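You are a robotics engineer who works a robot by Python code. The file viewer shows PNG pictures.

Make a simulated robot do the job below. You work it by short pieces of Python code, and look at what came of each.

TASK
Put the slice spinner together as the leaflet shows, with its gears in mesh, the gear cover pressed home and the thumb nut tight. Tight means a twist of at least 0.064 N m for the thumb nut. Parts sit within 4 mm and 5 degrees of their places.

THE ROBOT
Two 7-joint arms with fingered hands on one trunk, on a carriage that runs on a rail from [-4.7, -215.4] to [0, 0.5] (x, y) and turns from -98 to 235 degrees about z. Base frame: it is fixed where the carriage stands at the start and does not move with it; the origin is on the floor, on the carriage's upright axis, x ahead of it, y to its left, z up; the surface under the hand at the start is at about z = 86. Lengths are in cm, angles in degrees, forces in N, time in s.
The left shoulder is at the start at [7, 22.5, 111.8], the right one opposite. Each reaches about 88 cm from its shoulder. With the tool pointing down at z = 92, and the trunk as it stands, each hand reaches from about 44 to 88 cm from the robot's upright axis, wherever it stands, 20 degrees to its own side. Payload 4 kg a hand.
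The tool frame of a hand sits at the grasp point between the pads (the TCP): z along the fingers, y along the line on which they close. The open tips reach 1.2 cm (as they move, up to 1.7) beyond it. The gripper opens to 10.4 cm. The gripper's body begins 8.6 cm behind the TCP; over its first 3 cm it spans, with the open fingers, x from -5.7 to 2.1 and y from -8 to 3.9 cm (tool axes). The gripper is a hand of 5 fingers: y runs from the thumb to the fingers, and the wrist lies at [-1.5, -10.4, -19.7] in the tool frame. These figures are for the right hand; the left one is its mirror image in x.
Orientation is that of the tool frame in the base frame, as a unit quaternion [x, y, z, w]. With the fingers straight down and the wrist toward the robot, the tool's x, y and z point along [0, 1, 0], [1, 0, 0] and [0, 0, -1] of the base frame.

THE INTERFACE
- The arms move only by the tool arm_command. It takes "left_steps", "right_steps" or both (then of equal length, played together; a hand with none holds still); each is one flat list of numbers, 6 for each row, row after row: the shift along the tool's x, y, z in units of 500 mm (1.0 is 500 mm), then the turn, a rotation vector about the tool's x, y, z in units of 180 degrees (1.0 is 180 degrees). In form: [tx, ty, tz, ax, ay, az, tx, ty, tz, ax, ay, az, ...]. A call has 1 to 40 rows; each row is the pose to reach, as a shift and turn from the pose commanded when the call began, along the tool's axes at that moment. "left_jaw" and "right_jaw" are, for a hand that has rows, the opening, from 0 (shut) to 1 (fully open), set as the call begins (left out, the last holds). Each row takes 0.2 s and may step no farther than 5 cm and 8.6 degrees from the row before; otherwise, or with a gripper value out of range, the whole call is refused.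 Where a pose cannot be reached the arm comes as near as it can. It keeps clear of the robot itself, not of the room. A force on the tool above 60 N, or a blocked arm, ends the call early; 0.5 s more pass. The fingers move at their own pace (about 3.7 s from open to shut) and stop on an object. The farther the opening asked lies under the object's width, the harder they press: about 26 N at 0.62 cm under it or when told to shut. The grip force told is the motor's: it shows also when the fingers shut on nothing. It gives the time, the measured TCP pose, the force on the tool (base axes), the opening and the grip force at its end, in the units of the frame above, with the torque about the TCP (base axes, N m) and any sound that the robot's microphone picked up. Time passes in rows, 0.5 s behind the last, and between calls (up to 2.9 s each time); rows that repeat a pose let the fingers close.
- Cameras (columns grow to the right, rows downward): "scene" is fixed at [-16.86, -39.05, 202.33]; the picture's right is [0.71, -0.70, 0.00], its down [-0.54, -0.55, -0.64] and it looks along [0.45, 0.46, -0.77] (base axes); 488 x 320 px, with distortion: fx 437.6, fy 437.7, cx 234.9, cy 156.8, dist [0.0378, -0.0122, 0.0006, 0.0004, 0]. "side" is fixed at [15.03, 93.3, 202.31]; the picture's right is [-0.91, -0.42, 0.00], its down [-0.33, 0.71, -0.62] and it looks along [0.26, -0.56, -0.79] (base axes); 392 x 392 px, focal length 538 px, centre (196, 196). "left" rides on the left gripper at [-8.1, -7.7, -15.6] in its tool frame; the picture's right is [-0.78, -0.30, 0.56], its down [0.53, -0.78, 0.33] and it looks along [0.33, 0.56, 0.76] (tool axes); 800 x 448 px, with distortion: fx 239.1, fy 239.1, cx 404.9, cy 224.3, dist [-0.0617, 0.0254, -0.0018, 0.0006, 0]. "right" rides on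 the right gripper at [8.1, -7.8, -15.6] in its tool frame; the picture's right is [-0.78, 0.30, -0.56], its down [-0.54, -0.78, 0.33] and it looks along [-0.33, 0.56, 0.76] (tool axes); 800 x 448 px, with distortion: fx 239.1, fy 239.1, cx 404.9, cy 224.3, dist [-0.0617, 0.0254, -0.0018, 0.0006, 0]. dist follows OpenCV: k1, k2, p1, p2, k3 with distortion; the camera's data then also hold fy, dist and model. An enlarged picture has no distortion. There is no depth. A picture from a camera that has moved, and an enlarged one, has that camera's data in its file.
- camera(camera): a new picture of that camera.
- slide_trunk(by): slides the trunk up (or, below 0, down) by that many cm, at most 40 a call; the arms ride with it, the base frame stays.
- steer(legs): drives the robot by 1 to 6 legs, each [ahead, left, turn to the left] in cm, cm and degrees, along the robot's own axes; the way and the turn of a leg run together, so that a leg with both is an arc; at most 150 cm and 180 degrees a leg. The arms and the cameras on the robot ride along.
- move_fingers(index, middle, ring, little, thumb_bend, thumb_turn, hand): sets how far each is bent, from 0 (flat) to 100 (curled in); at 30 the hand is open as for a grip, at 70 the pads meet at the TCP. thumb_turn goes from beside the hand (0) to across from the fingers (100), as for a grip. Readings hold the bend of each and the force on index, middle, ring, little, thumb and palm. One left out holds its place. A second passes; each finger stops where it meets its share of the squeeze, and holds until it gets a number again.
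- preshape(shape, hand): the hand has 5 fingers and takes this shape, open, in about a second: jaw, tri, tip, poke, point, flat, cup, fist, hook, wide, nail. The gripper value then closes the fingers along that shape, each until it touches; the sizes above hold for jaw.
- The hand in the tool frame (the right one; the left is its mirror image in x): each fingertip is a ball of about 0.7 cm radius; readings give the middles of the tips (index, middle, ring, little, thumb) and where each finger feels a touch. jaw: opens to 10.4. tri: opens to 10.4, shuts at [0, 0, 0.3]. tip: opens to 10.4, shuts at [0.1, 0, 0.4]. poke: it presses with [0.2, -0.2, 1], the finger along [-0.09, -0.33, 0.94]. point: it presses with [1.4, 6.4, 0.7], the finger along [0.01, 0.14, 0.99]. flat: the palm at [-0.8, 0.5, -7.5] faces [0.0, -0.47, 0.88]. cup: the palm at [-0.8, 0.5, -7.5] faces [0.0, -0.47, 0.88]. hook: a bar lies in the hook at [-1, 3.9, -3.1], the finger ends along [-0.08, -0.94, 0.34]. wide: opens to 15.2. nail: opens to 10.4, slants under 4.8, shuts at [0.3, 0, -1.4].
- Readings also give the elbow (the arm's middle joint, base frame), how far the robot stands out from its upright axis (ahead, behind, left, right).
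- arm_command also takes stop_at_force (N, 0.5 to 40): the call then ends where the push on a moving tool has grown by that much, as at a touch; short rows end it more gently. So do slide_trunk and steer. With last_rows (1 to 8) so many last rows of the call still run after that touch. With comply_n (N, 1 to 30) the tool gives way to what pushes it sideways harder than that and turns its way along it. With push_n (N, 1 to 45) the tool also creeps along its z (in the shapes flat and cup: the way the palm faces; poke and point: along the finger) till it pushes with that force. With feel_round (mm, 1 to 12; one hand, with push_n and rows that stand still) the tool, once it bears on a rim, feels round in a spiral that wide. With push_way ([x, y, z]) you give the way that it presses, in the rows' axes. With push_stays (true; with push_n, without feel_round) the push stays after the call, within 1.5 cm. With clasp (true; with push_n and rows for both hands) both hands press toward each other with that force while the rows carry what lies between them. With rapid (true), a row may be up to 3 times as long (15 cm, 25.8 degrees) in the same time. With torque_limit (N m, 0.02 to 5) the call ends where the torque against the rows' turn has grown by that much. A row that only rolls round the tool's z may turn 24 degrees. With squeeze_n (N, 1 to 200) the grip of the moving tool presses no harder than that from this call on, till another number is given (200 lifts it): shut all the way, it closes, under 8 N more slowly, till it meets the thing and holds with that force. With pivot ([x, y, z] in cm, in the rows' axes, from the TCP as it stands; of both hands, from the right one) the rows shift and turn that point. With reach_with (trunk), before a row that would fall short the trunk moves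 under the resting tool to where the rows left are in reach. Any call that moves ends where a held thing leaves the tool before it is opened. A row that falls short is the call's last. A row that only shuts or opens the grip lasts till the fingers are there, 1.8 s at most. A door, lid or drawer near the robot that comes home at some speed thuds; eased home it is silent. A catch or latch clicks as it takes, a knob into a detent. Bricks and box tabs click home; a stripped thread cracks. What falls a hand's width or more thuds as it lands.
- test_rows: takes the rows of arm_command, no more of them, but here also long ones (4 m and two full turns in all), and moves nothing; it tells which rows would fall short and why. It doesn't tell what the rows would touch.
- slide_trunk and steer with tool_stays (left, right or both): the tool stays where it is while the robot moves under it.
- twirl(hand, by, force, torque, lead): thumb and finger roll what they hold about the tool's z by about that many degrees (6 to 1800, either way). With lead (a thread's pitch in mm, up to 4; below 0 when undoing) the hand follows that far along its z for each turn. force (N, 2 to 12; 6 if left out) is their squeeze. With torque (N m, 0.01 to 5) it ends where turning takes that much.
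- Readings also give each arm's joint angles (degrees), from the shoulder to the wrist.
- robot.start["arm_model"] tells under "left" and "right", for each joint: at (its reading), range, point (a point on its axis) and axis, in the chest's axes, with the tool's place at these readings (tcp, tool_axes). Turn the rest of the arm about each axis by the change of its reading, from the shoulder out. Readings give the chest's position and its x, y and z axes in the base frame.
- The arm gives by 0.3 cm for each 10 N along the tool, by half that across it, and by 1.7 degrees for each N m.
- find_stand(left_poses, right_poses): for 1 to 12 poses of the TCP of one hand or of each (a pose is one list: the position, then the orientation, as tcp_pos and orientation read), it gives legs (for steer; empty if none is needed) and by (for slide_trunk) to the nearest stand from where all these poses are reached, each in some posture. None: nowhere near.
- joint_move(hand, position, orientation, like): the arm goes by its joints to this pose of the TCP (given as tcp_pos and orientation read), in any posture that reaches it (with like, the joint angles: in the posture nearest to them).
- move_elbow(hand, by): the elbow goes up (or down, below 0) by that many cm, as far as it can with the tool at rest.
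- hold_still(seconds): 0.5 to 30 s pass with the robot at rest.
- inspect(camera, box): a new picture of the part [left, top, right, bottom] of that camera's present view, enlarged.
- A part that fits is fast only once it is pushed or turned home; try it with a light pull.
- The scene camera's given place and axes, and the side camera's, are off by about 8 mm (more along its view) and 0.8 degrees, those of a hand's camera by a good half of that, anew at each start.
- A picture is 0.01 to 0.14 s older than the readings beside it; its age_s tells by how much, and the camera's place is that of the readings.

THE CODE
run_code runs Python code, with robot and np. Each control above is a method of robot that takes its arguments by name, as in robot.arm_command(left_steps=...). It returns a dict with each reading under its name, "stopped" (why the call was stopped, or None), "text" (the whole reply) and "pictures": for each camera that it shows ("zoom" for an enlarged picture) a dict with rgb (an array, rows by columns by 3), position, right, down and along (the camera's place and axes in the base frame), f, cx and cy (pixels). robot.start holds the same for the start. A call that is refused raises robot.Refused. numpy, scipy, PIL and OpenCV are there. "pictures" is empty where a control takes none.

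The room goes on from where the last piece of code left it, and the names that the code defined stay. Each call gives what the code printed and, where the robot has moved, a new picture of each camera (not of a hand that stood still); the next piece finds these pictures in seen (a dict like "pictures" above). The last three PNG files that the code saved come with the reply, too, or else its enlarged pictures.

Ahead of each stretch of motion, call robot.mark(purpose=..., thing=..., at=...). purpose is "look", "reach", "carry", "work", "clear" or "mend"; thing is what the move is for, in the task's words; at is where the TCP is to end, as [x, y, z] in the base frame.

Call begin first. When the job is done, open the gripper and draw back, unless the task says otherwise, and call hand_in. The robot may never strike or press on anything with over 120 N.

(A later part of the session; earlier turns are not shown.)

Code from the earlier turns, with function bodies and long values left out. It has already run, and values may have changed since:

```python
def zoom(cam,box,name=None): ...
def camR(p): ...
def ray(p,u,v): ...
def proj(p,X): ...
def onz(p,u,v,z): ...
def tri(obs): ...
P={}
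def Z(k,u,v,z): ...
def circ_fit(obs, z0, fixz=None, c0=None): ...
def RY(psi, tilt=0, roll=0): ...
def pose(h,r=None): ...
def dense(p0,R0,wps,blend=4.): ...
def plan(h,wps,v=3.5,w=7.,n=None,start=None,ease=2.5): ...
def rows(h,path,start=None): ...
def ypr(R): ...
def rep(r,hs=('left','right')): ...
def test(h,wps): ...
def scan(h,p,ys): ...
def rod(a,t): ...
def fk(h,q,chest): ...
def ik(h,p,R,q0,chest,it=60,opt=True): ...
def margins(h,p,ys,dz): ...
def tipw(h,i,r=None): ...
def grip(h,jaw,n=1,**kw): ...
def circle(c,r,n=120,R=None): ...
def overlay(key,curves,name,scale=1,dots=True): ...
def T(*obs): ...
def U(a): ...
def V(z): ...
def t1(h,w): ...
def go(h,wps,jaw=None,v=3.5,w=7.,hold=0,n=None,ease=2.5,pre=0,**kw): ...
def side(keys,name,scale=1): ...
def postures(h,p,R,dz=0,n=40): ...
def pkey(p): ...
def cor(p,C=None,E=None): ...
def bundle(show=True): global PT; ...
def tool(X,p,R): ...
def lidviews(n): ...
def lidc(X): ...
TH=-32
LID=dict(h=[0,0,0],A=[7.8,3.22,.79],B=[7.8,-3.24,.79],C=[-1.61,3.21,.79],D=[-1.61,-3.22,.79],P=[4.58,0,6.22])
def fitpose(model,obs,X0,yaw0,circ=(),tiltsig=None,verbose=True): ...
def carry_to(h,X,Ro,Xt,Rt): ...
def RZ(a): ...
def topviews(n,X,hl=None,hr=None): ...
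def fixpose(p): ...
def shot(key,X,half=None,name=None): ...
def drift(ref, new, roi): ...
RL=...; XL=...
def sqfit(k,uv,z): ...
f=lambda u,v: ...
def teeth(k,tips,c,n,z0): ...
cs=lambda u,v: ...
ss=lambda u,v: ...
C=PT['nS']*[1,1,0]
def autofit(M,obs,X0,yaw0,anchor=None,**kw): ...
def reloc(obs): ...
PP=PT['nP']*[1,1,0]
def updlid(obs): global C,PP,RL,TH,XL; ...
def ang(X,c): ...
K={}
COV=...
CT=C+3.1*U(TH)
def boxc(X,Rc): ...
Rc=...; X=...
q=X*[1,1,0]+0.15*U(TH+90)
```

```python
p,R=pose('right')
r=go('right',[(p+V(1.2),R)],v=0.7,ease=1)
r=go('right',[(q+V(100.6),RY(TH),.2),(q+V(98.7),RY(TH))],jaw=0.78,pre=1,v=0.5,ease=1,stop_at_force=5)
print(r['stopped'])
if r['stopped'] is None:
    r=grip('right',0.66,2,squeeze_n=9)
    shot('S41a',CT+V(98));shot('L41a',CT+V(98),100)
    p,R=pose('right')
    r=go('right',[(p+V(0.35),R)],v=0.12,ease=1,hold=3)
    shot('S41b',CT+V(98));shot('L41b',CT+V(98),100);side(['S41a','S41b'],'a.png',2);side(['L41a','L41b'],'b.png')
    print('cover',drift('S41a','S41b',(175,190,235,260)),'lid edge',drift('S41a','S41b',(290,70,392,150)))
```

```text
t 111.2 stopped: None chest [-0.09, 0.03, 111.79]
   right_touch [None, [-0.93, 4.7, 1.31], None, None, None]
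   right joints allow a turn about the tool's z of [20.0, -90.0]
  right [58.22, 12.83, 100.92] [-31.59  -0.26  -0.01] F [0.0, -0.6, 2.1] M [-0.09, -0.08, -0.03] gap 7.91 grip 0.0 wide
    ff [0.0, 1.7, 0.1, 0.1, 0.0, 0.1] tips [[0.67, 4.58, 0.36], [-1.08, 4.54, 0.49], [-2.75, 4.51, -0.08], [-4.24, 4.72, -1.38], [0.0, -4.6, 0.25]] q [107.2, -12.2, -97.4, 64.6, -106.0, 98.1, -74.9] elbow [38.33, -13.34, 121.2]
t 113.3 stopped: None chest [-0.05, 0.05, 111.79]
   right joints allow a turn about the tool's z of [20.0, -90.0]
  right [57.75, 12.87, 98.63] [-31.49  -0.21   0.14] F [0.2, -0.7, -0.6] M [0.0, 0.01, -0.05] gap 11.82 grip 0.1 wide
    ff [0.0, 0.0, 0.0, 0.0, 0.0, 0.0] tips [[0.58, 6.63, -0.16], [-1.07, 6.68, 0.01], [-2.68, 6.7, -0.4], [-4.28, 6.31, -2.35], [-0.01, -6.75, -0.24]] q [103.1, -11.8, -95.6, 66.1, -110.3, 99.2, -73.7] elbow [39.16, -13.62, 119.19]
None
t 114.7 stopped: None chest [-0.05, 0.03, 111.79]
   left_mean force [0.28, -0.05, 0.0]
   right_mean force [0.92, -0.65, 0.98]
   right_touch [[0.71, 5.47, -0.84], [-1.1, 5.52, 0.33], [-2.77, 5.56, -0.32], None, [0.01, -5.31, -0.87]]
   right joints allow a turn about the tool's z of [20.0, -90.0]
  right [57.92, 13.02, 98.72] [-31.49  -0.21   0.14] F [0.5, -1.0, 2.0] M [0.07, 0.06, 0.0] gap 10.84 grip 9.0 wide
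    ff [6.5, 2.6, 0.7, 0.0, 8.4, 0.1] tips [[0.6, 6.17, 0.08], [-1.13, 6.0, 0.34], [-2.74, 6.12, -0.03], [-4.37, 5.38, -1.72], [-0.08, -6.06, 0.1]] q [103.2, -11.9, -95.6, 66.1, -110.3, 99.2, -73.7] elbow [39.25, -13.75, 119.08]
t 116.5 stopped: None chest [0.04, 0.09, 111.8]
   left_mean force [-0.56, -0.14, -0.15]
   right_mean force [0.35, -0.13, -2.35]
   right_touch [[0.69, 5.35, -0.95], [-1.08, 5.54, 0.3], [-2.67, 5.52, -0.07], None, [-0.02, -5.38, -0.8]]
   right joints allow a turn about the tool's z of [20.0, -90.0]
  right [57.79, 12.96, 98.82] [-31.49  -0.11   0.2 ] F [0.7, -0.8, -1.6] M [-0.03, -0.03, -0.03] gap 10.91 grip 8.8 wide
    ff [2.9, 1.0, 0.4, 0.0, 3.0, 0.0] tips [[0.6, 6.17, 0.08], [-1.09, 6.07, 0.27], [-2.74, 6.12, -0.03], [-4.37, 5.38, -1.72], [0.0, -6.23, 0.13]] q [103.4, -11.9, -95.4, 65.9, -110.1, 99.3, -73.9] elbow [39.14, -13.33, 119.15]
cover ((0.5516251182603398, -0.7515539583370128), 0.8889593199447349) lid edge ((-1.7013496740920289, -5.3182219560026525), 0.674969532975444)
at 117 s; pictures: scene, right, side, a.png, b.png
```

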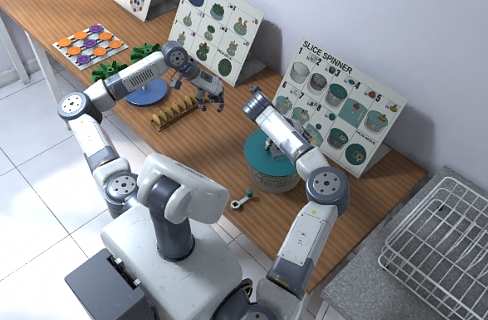

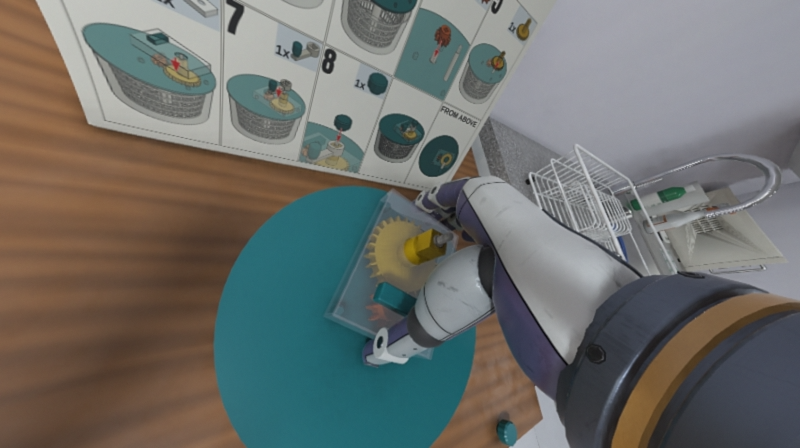

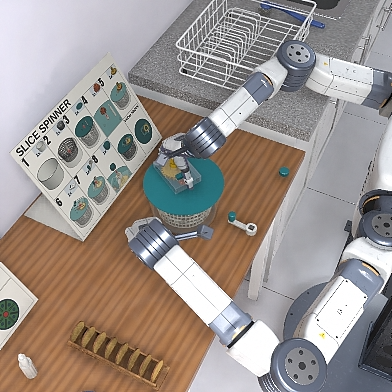

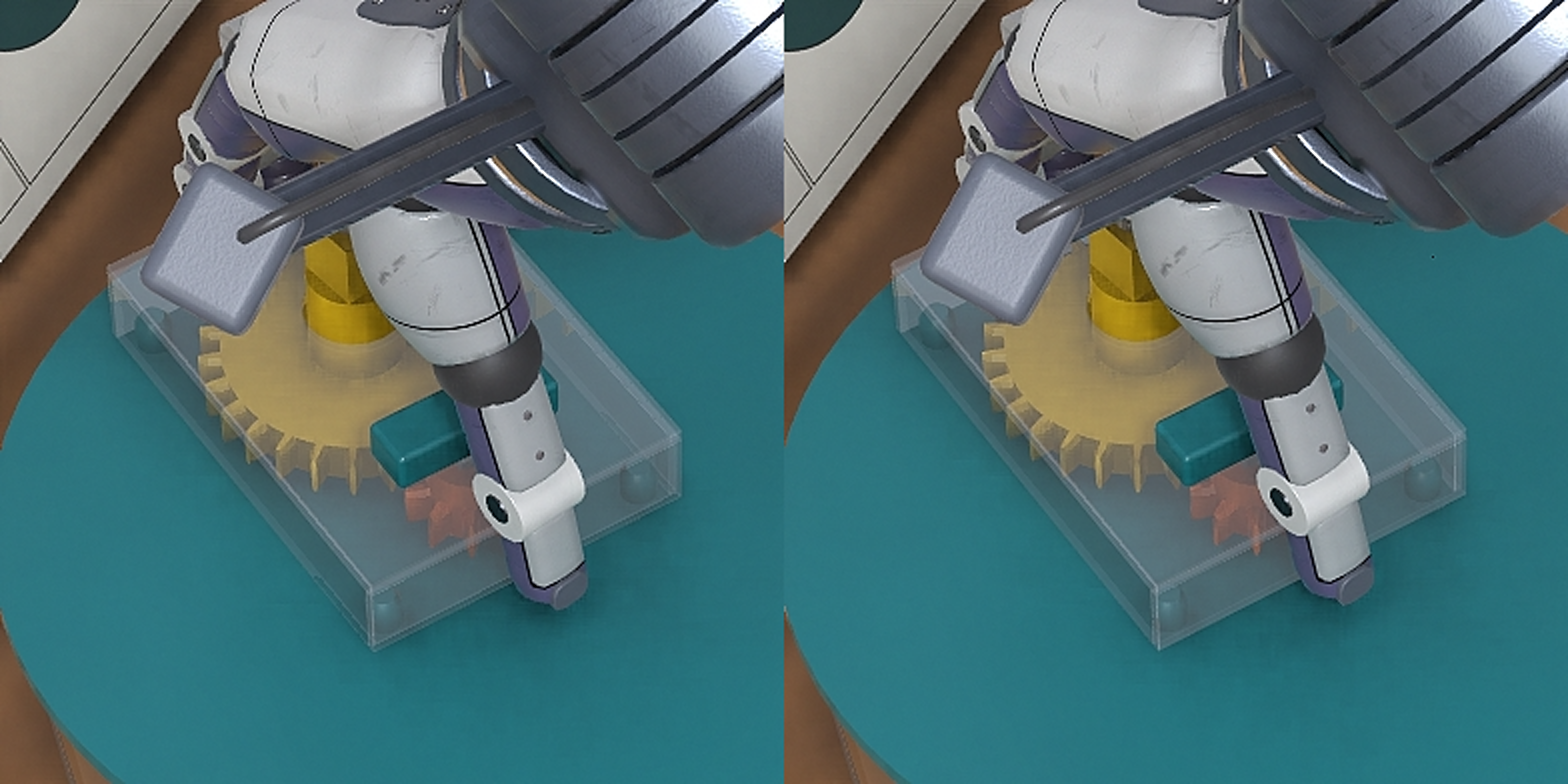

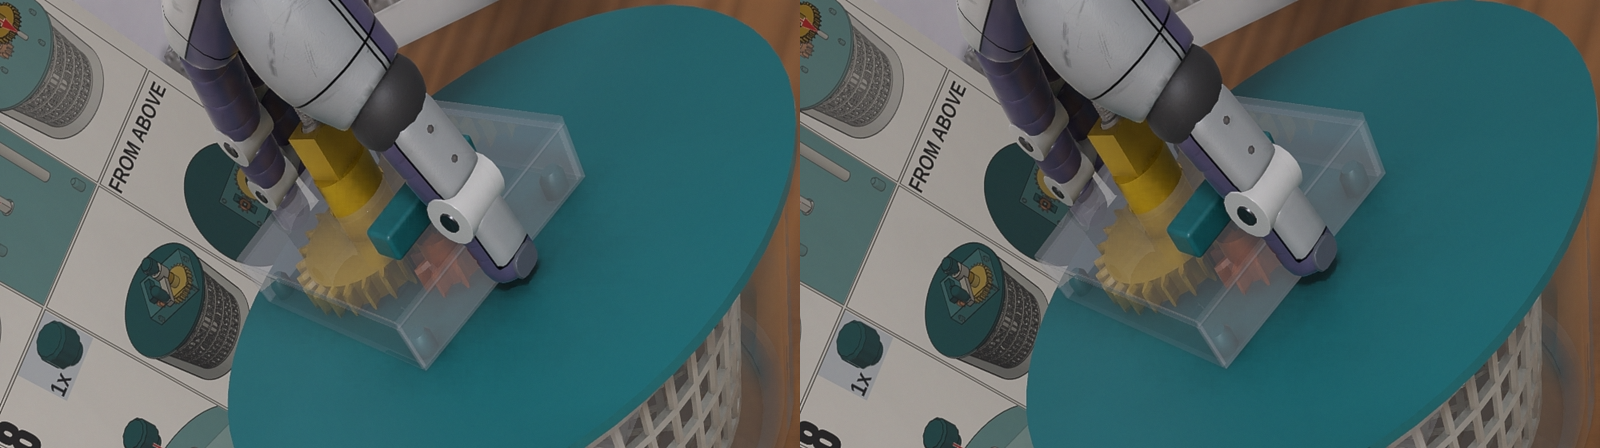

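```python
p,R=pose('right')
r=go('right',[(p-V(0.2),R)],n=2)
KH=K['hub']*[1,1,0]; d=K['knob']-K['hub']; ka=np.degrees(np.arctan2(d[1],d[0]));print(KH,ka)
shot('S42',KH+[3,0,87],None,'a.png');print(proj(cor(P['S42']),[K['hub'],K['knob']]),drift('S31','S42',(140,10,330,165)))
robot.mark(purpose='clear',thing='gear cover',at=[p[0],p[1],106.])
r=grip('right',0.78)
robot.mark(purpose='reach',thing='crank',at=(KH+V(87.3)).tolist())
p,R=pose('right')
W=[([p[0],p[1],106.5],R,2),([47,14,106.5],RY(18),6),(KH+V(103),RY(65),4),(KH+V(95),RY(ka+90))];t=t1('right',W+[(KH+V(87.3),RY(ka+90))]);print(t)
if t.startswith('every'):
    r=go('right',W,v=3,w=7.5,ease=3)
    r=rep(robot.preshape(shape='tri',hand='right'),('right',))
    r=go('right',[(KH+V(90),RY(ka+90))],jaw=0.44,v=0.8,hold=2)
    topviews(43,KH+[2,0,88.3],None,130)
```

```text
t 117.5 stopped: None chest [0.02, 0.11, 111.81]
   right_touch [[0.72, 5.52, -0.78], [-1.08, 5.5, 0.31], [-2.64, 5.52, -0.18], None, [0.04, -5.31, -0.82]]
   right joints allow a turn about the tool's z of [20.0, -90.0]
  right [57.83, 12.92, 98.79] [-31.49  -0.11   0.2 ] F [0.9, 0.4, -0.6] M [-0.01, -0.05, -0.01] gap 9.83 grip 4.5 wide
    ff [5.7, 2.0, 0.7, 0.0, 7.5, 0.0] tips [[0.6, 6.17, 0.08], [-1.1, 5.98, 0.31], [-2.68, 6.09, -0.07], [-4.37, 5.38, -1.72], [-0.03, -5.98, 0.1]] q [103.3, -11.7, -95.4, 66.2, -110.1, 99.3, -73.7] elbow [38.99, -13.43, 119.37]
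[36.267 13.655  0.   ] -6.178169444804281
[[260.844 213.843]
 [144.637 130.092]] ((0.11564667405795603, 0.04376791712324746), 0.9153064049780368)
t 118.7 stopped: None chest [0.0, 0.11, 111.8]
   left_mean force [0.15, 0.19, -0.13]
   right_mean force [0.62, 0.07, -0.12]
   right joints allow a turn about the tool's z of [20.0, -90.0]
  right [57.83, 12.91, 98.77] [-31.49  -0.11   0.2 ] F [0.8, -0.8, -0.2] M [-0.01, 0.01, -0.03] gap 12.17 grip 0.3 wide
    ff [0.0, 0.0, 0.1, 0.0, 0.0, 0.1] tips [[0.66, 6.58, -0.2], [-1.11, 6.57, 0.0], [-2.73, 6.75, -0.38], [-4.24, 6.4, -2.39], [-0.08, -6.81, -0.24]] q [103.3, -11.7, -95.5, 66.2, -110.1, 99.3, -73.8] elbow [38.99, -13.43, 119.37]
every row is in reach
t 123.2 stopped: None chest [0.02, 0.1, 111.78]
   right joints allow a turn about the tool's z of [140.0, 0.0]
  right [36.41, 13.73, 95.13] [84.04 -0.22  0.13] F [0.7, 0.0, -0.7] M [-0.02, -0.02, 0.01] gap 12.17 grip 0.1 wide
    ff [0.1, 0.0, 0.0, 0.1, 0.2, 0.0] tips [[0.66, 6.58, -0.2], [-1.11, 6.57, 0.0], [-2.73, 6.75, -0.38], [-4.24, 6.4, -2.39], [-0.04, -6.68, -0.36]] q [91.8, 13.8, -86.0, 113.6, -97.8, 57.8, -161.1] elbow [40.55, -28.73, 113.03]
t 124.1 stopped: None chest [0.01, 0.11, 111.78]
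  right [36.39, 13.75, 95.16] [83.93 -0.22  0.13] F [0.0, 1.2, -0.7] M [-0.01, 0.02, -0.04] gap 10.17 grip 0.0 tri
    ff [0.0, 0.0, 0.0, 0.1, 0.0, 0.0] tips [[0.84, 5.91, 0.27], [-0.85, 5.94, 0.29], [-2.5, -0.72, -5.23], [-3.73, -0.94, -5.67], [-0.04, -5.92, 0.23]] q [91.8, 13.8, -86.0, 113.7, -97.9, 57.8, -160.9] elbow [40.55, -28.73, 113.03]
t 126.5 stopped: None chest [0.01, 0.11, 111.78]
   left_mean force [-0.15, -0.04, 0.0]
   right_mean force [-0.33, -0.02, -0.52]
   right joints allow a turn about the tool's z of [140.0, 0.0]
  right [36.18, 13.56, 90.09] [83.93 -0.22  0.13] F [-1.1, 0.5, 0.8] M [0.02, -0.01, 0.01] gap 4.58 grip 0.1 tri
    ff [0.0, 0.0, 0.0, 0.0, 0.0, 0.0] tips [[0.85, 2.92, 0.36], [-0.93, 3.02, 0.39], [-2.44, -0.64, -5.52], [-3.68, -0.85, -6.03], [-0.01, -3.13, 0.29]] q [87.0, 14.0, -90.7, 114.4, -105.2, 54.6, -159.7] elbow [40.66, -28.8, 110.06]
at 127 s; pictures: scene, right, side, a.png, b.png, c.png
```

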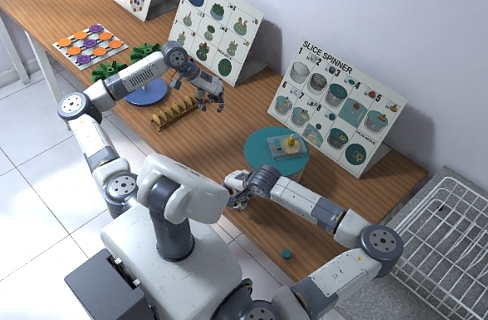

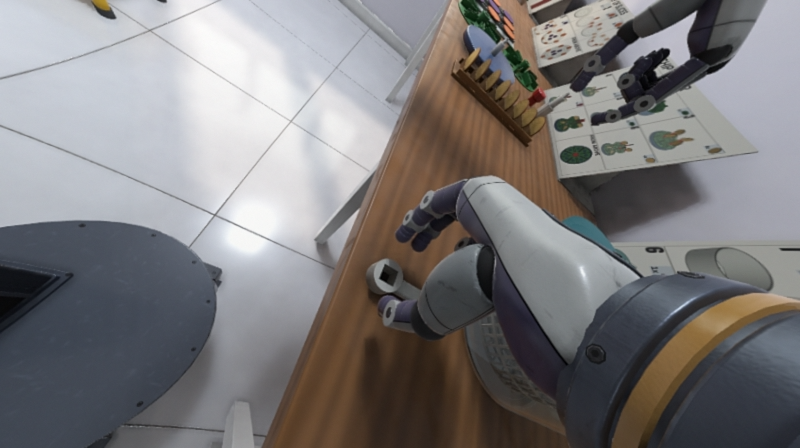

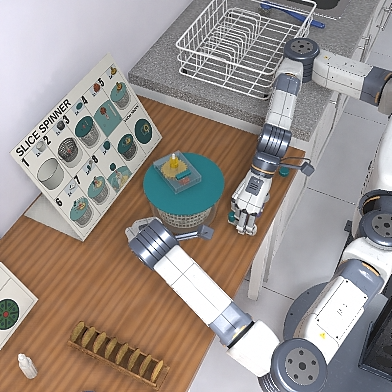

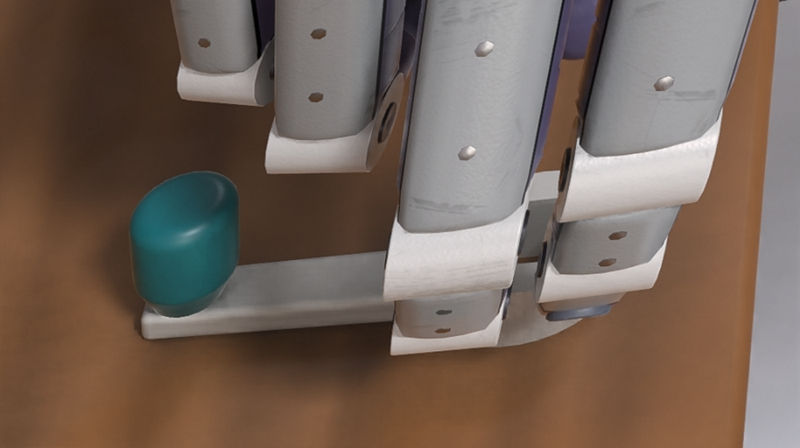

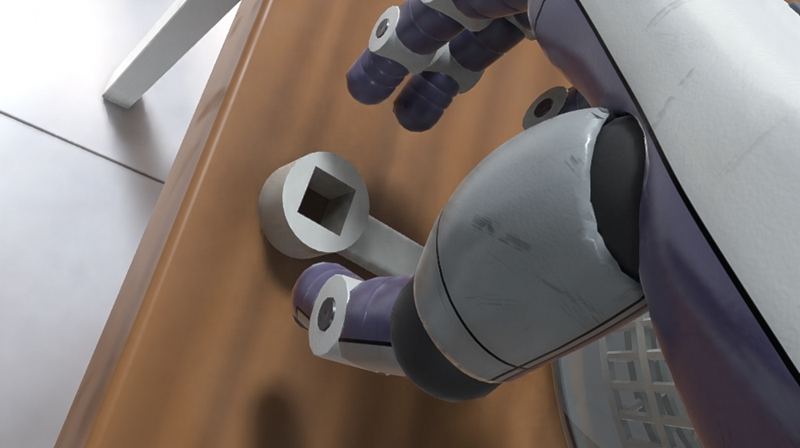

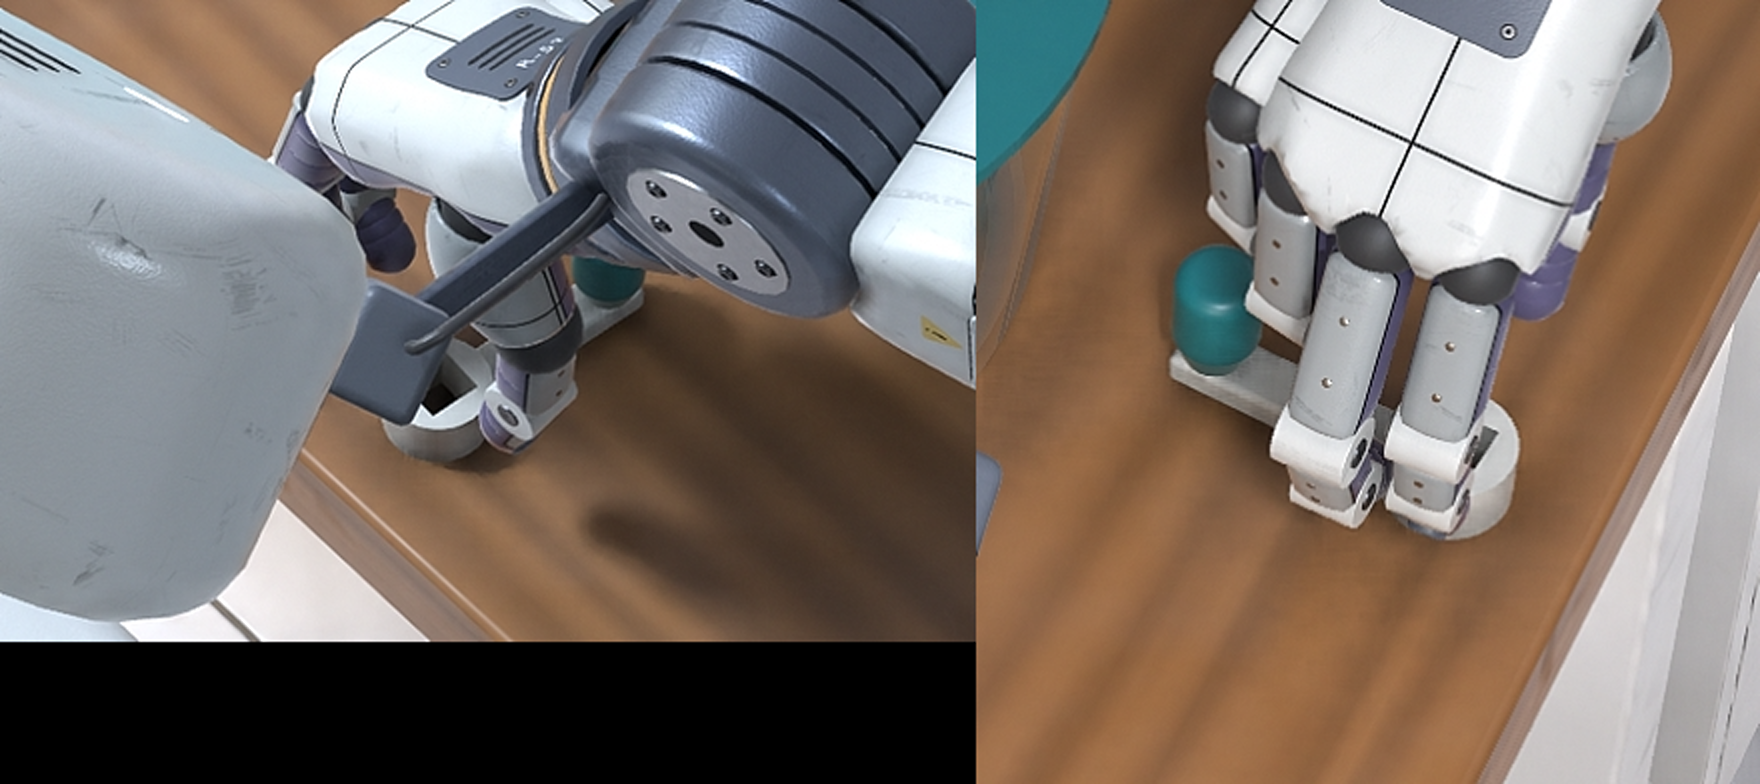

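```python
p,R=pose('right');c,a,s=sqfit('R43',[(316,166),(356,190),(339,236),(297,211)],87.56);print(c,a,s,tool(c,p,R))
q=(np.array(c)*[1,1,0]+KH)/2+0.1*U(ka+180)+0.1*U(ka+90)
r=go('right',[(q+V(89),RY(ka+90),.3),(q+V(87.2),RY(ka+90))],v=0.45,ease=1,stop_at_force=3)
topviews(44,KH+[2,0,88.],None,130)
```

```text
[36.26 13.55 87.56] 82.8 1.477 [-0.09 -0.01  2.53]
t 128.4 stopped: None chest [0.01, 0.11, 111.78]
   right_touch [[1.25, 3.15, 1.17], [-1.27, 2.84, 1.2], None, None, None]
   right joints allow a turn about the tool's z of [140.0, 0.0]
  right [36.08, 13.73, 87.26] [84.04  0.24  0.22] F [0.3, 0.3, 1.5] M [0.06, -0.01, 0.0] gap 4.58 grip 0.0 tri
    ff [0.7, 0.6, 0.0, 0.0, 0.0, 0.0] tips [[0.85, 2.92, 0.36], [-0.93, 3.02, 0.39], [-2.44, -0.64, -5.52], [-3.68, -0.85, -6.03], [-0.01, -3.13, 0.29]] q [84.2, 13.6, -93.2, 113.4, -108.5, 53.0, -159.7] elbow [40.18, -28.73, 108.33]
at 128 s; pictures: scene, right, side, a.png, b.png, c.png
```

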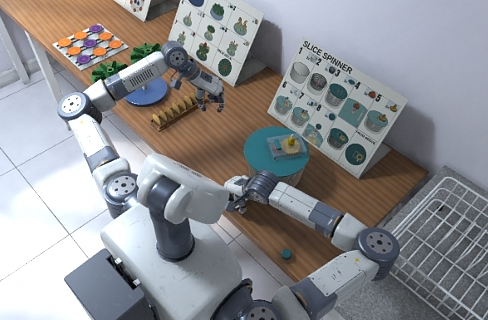

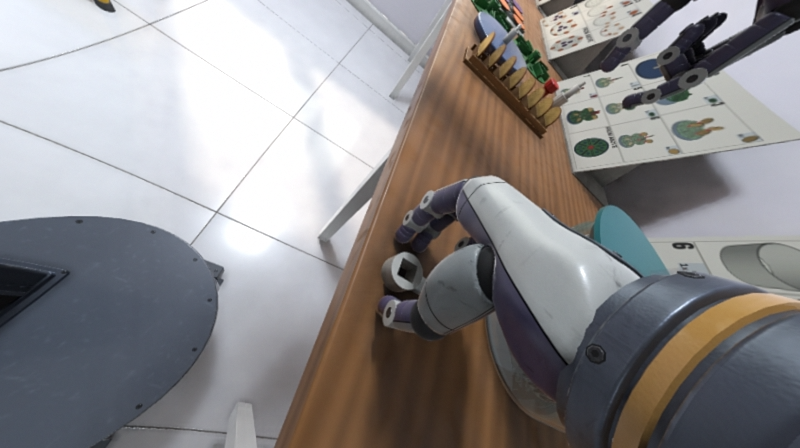

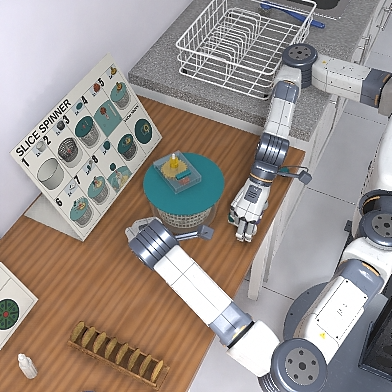

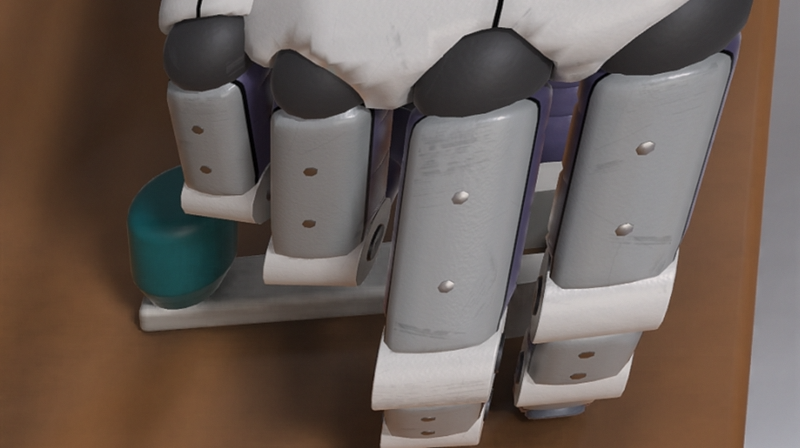

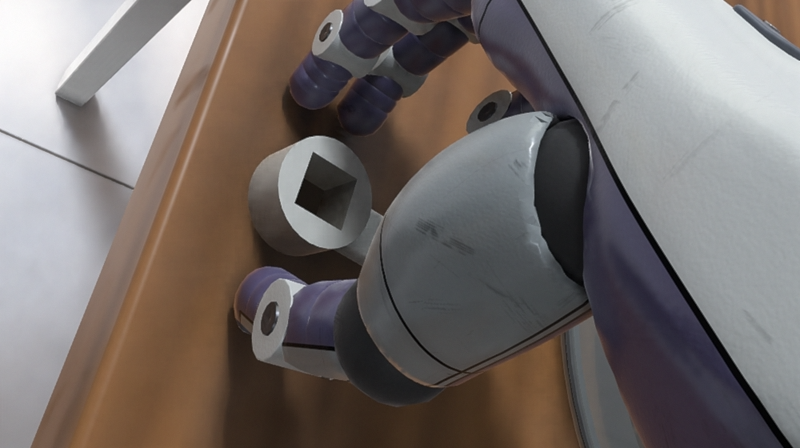

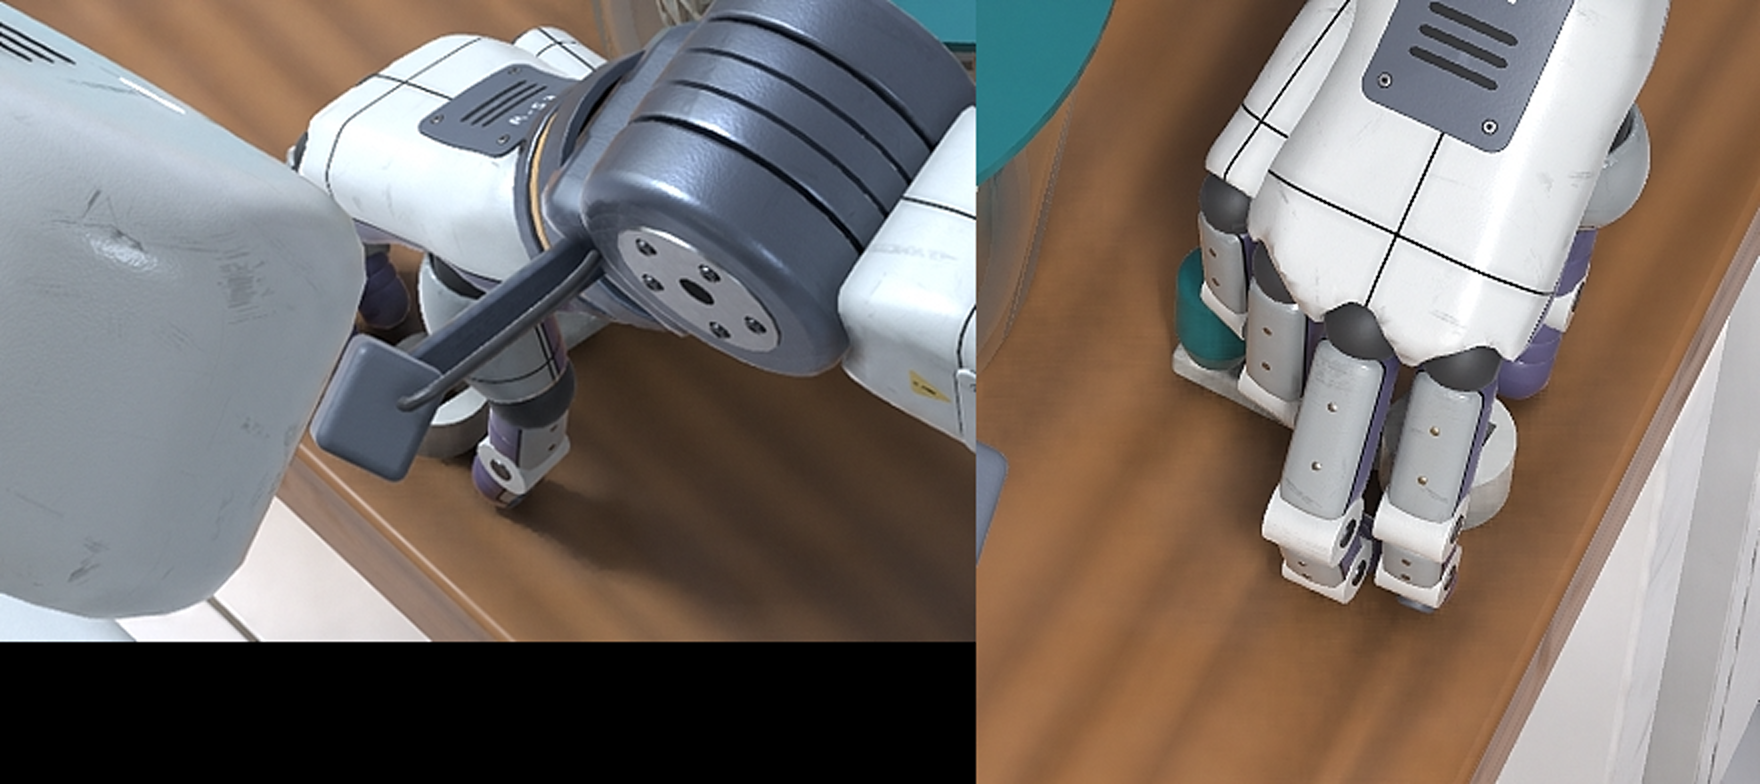

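```python
p,R=pose('right');c,a,s=sqfit('R44',[(313,151),(357,180),(341,231),(294,202)],87.56);print(c,a,s,tool(c,p,R))
r=go('right',[(p+V(0.04),R)],jaw=0,n=1,hold=7,squeeze_n=9)
shot('R45a',KH+[2,0,88.],130)
shot('C45t',C+V(98));shot('S45t',C+V(98));shot('L45t',PP+V(101))
robot.mark(purpose='carry',thing='crank',at=(PP+V(102)).tolist())
p,R=pose('right')
r=go('right',[(p+V(3),R)],v=0.8,ease=2)
shot('R45',KH+[2,0,91.],130);side(['R45a','R45'],'a.png');side(['C45t','S45t'],'b.png',2);side(['L45t'],'c.png')
```

```text
[36.29 13.71 87.56] 82.8 1.494 [-0.21  0.   -0.3 ]
t 131.3 stopped: None chest [0.01, 0.11, 111.78]
   left_mean force [0.03, -0.06, -0.03]
   right_mean force [0.37, 0.37, 0.95]
   right_touch [[0.68, 1.42, 0.58], [-0.63, 1.47, 0.26], None, None, [0.02, -1.32, 0.2]]
   right joints allow a turn about the tool's z of [140.0, 0.0]
  right [36.28, 13.63, 87.34] [83.58  0.57 -0.03] F [1.7, 0.4, 1.3] M [0.03, 0.04, -0.04] gap 2.24 grip 9.3 tri
    ff [5.7, 3.5, 0.1, 0.1, 7.7, 0.1] tips [[0.88, 1.68, 0.38], [-0.87, 1.67, 0.24], [-2.57, -0.36, -6.65], [-3.77, -0.63, -7.07], [-0.04, -1.98, 0.17]] q [84.4, 13.5, -93.3, 113.6, -109.2, 53.4, -158.8] elbow [40.53, -28.38, 108.13]
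t 132.8 stopped: None chest [0.01, 0.11, 111.78]
   right_touch [[0.58, 1.35, 0.42], [-0.6, 1.5, 0.21], None, None, [0.03, -1.25, 0.32]]
   right joints allow a turn about the tool's z of [140.0, 0.0]
  right [36.13, 13.82, 90.22] [83.58  0.57 -0.03] F [-0.5, 0.0, 0.7] M [0.02, 0.0, 0.01] gap 2.24 grip 8.6 tri
    ff [4.4, 3.5, 0.1, 0.0, 7.9, 0.0] tips [[0.88, 1.68, 0.38], [-0.87, 1.67, 0.24], [-2.57, -0.36, -6.65], [-3.77, -0.63, -7.07], [-0.04, -1.98, 0.17]] q [87.3, 13.4, -90.6, 114.2, -105.3, 55.4, -158.8] elbow [40.17, -28.7, 110.11]
at 133 s; pictures: scene, right, side, a.png, b.png, c.png
```

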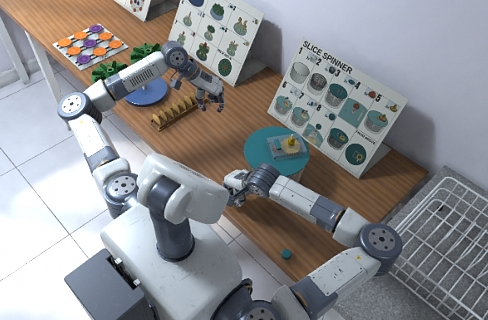

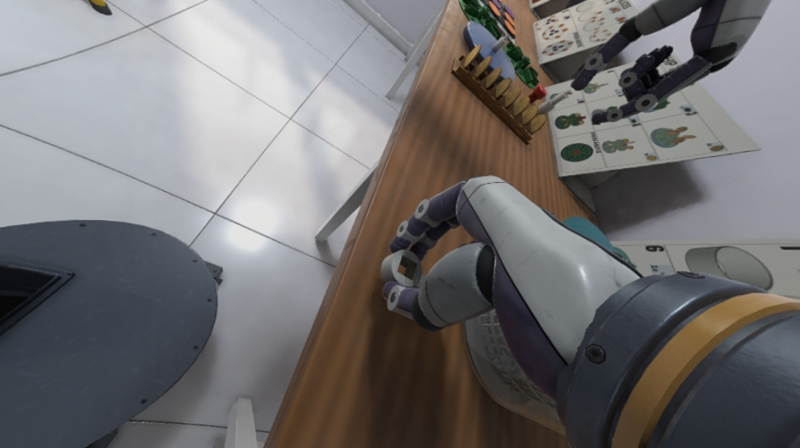

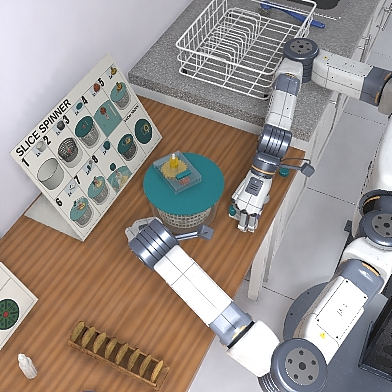

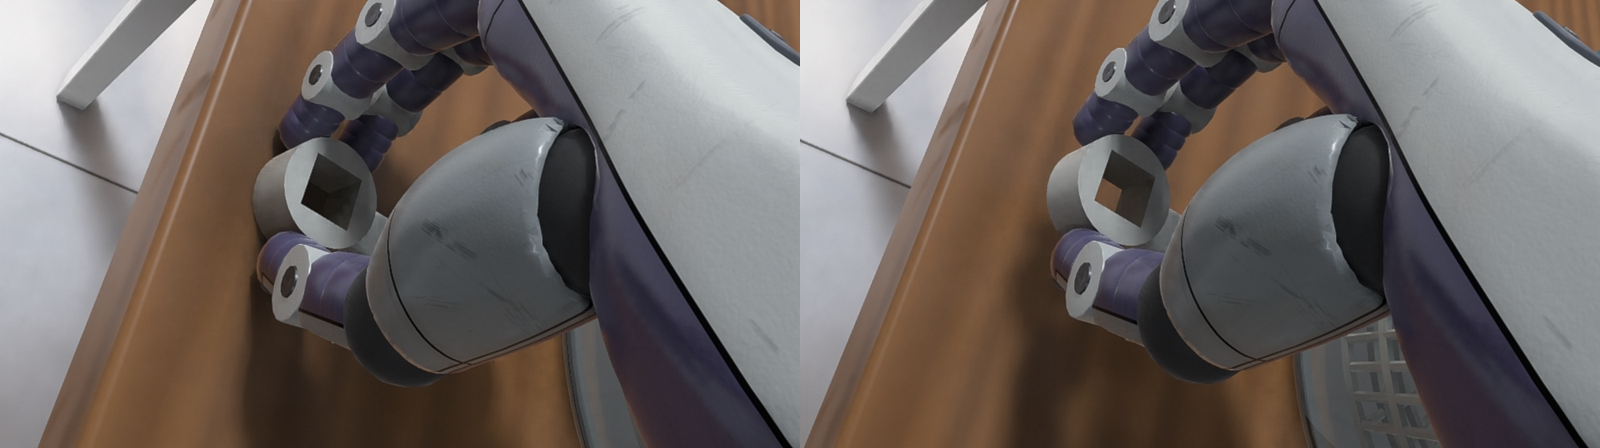

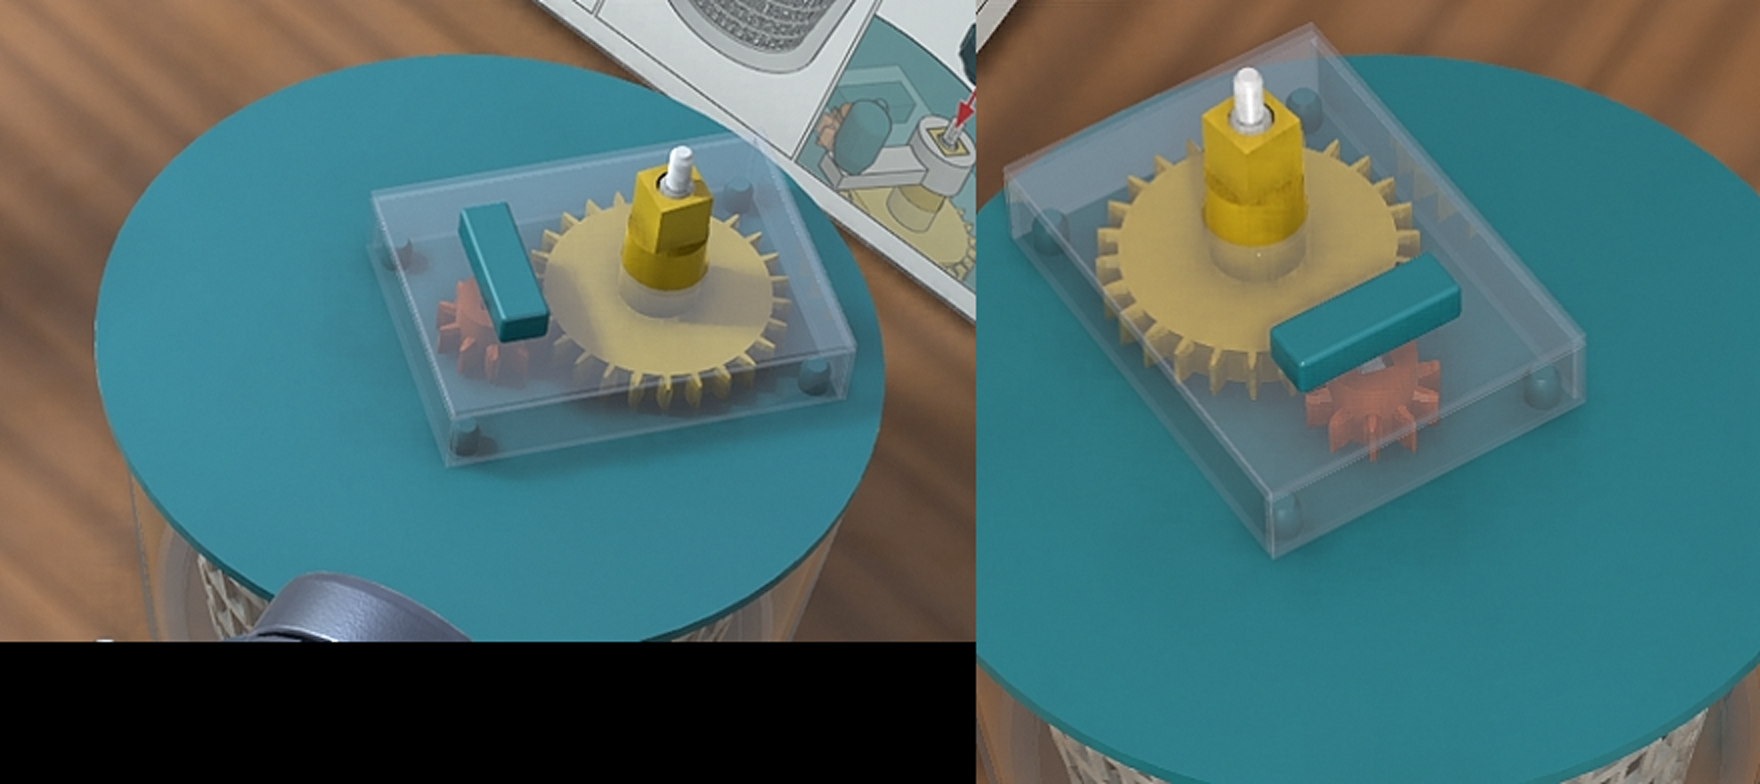

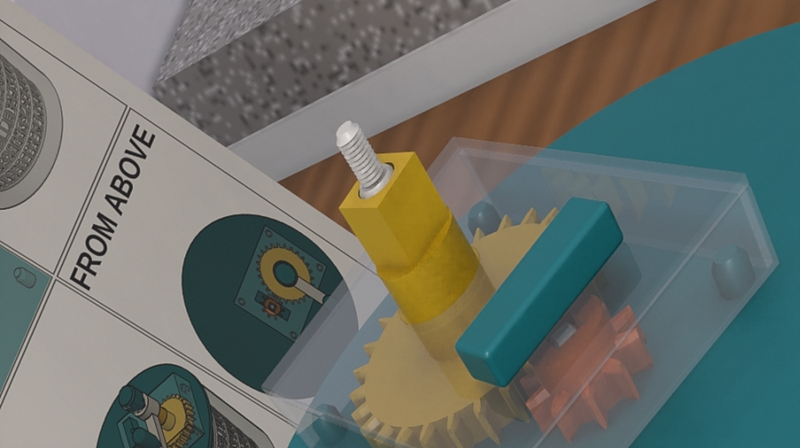

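```python
for n in('c1','c2','c3','c4','b1','b2','b3','b4','g1','g2','g3','g4'): LID[n]=list(np.array(COV[n])+[3.1,0,0])
updlid([('P','C45t')+cs(682,152),('c3','C45t')+cs(371,191),('c2','C45t')+cs(449,417),('b2','C45t')+cs(447,467),('c1','C45t')+cs(856,349),('b1','C45t')+cs(848,398),('P','S45t')+ss(1247,77),('c4','S45t')+ss(1002,169),('c1','S45t')+ss(1311,21),('c2','S45t')+ss(1586,335),('b2','S45t')+ss(1585,399),('c3','S45t')+ss(1269,499),('b3','S45t')+ss(1273,559)])
for n in('c1','c2','c3','c4','b1','b2','b3','b4','g1','g2','g3','g4'): PT['n'+n]=XL+RL.apply(LID[n])
reloc([('nP','L45t',345,129),('nc2','L45t',745,172),('nb2','L45t',779,263),('nc1','L45t',454,136)])
sq=sqfit('L45t',[(339,207),(380,206),(415,152),(373,154)],102.36);print(sq,sqfit('S45t',[ss(1200,116),ss(1247,153),ss(1302,122),ss(1256,86)],102.36),sqfit('C45t',[cs(642,168),cs(660,206),cs(712,197),cs(694,160)],102.36),PT['nP'])
p,R=pose('right');c,a,s=sqfit('R45',[(312,149),(355,177),(340,228),(294,200)],p[2]+.3);print(c,a,s,tool(c,p,R))
X=np.array(c)-V(1.66)
pt,Rt=carry_to('right',X,RZ(a-90),PP+V(103.1),RZ(sq[1]-180));print(pt,ypr(Rt))
W=[([36.3,13.8,103],RY(68),4),([47,13,106.8],RY(20),6),(pt+V(2.2),Rt,1.0),(pt,Rt)];t=t1('right',W+[(pt-V(2.5),Rt)]);print(t)
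```

```text
pos [55.22 14.43 97.34] tilt about x,y [-0.07  0.06] yaw -31.82 res [ 0.4 -0.  -0.8  0.7  1.  -0.4 -1.1  0.7  1.  -1.5 -0.4  0.2  0.  -0.9 -0.  -0.5 -0.3  0.6 -0.1  1.   0.1  1.4  0.3 -1.9 -0.   0.2 -0.5  0.4 -0. ]
reloc [-0.06  0.01  0.06 -0.12 -0.05 -0.02] before [-3. -7.  3. -4.  2. -7. -1. -5.] after [-1.7 -1.   1.7  2.3  0.5 -2.  -0.7  0.7]
(array([ 58.97,  12.17, 102.36]), np.float64(66.8), np.float64(1.484)) (array([ 59.02,  12.12, 102.36]), np.float64(65.5), np.float64(1.43)) (array([ 59.13,  12.05, 102.36]), np.float64(59.3), np.float64(1.358)) [ 59.123  12.022 103.558]
[36.28 13.81 90.52] 83.2 1.481 [-0.15  0.   -0.3 ]
[ 59.175  12.163 104.46 ] [-22.82   0.57  -0.03]
every row is in reach
at 133 s; pictures: scene, side
```

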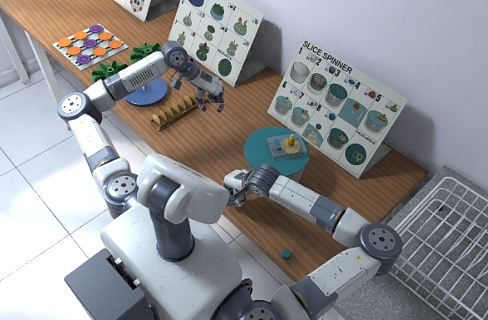

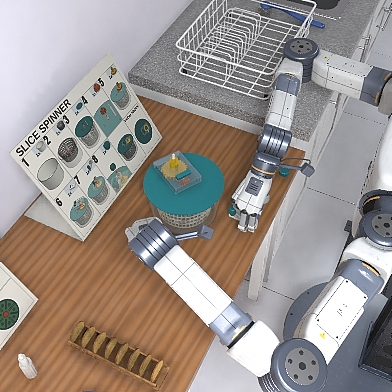

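```python
pt,Rt=carry_to('right',X,RZ(a-90),np.array([59.06,12.08,103.1]),RZ(-114))
W=[([36.2,13.8,104],RY(66),4),([47,13,107],RY(20),6),(pt+V(2.2),Rt,1.0),(pt,Rt)]
r=go('right',W,v=2.8,w=6.5,ease=3.5,hold=1)
topviews(46,PP+V(103),None,110)
```

```text
t 137.7 stopped: None chest [0.01, 0.12, 111.78]
   right_touch [[0.63, 1.18, 0.33], [-0.58, 1.34, 0.31], None, None, [0.11, -1.39, 0.25]]
   right joints allow a turn about the tool's z of [20.0, -80.0]
  right [59.07, 12.02, 104.21] [-23.51   0.83  -0.01] F [-0.7, -0.5, -0.5] M [-0.03, -0.04, 0.0] gap 2.33 grip 8.9 tri
    ff [4.9, 3.0, 0.0, 0.0, 8.1, 0.1] tips [[0.92, 1.53, 0.34], [-0.87, 1.67, 0.24], [-2.57, -0.36, -6.65], [-3.77, -0.63, -7.07], [0.08, -1.83, 0.23]] q [108.9, -8.6, -93.6, 65.8, -106.4, 96.1, -85.0] elbow [38.4, -15.36, 122.52]
at 138 s; pictures: scene, right, side, a.png, b.png, c.png
```

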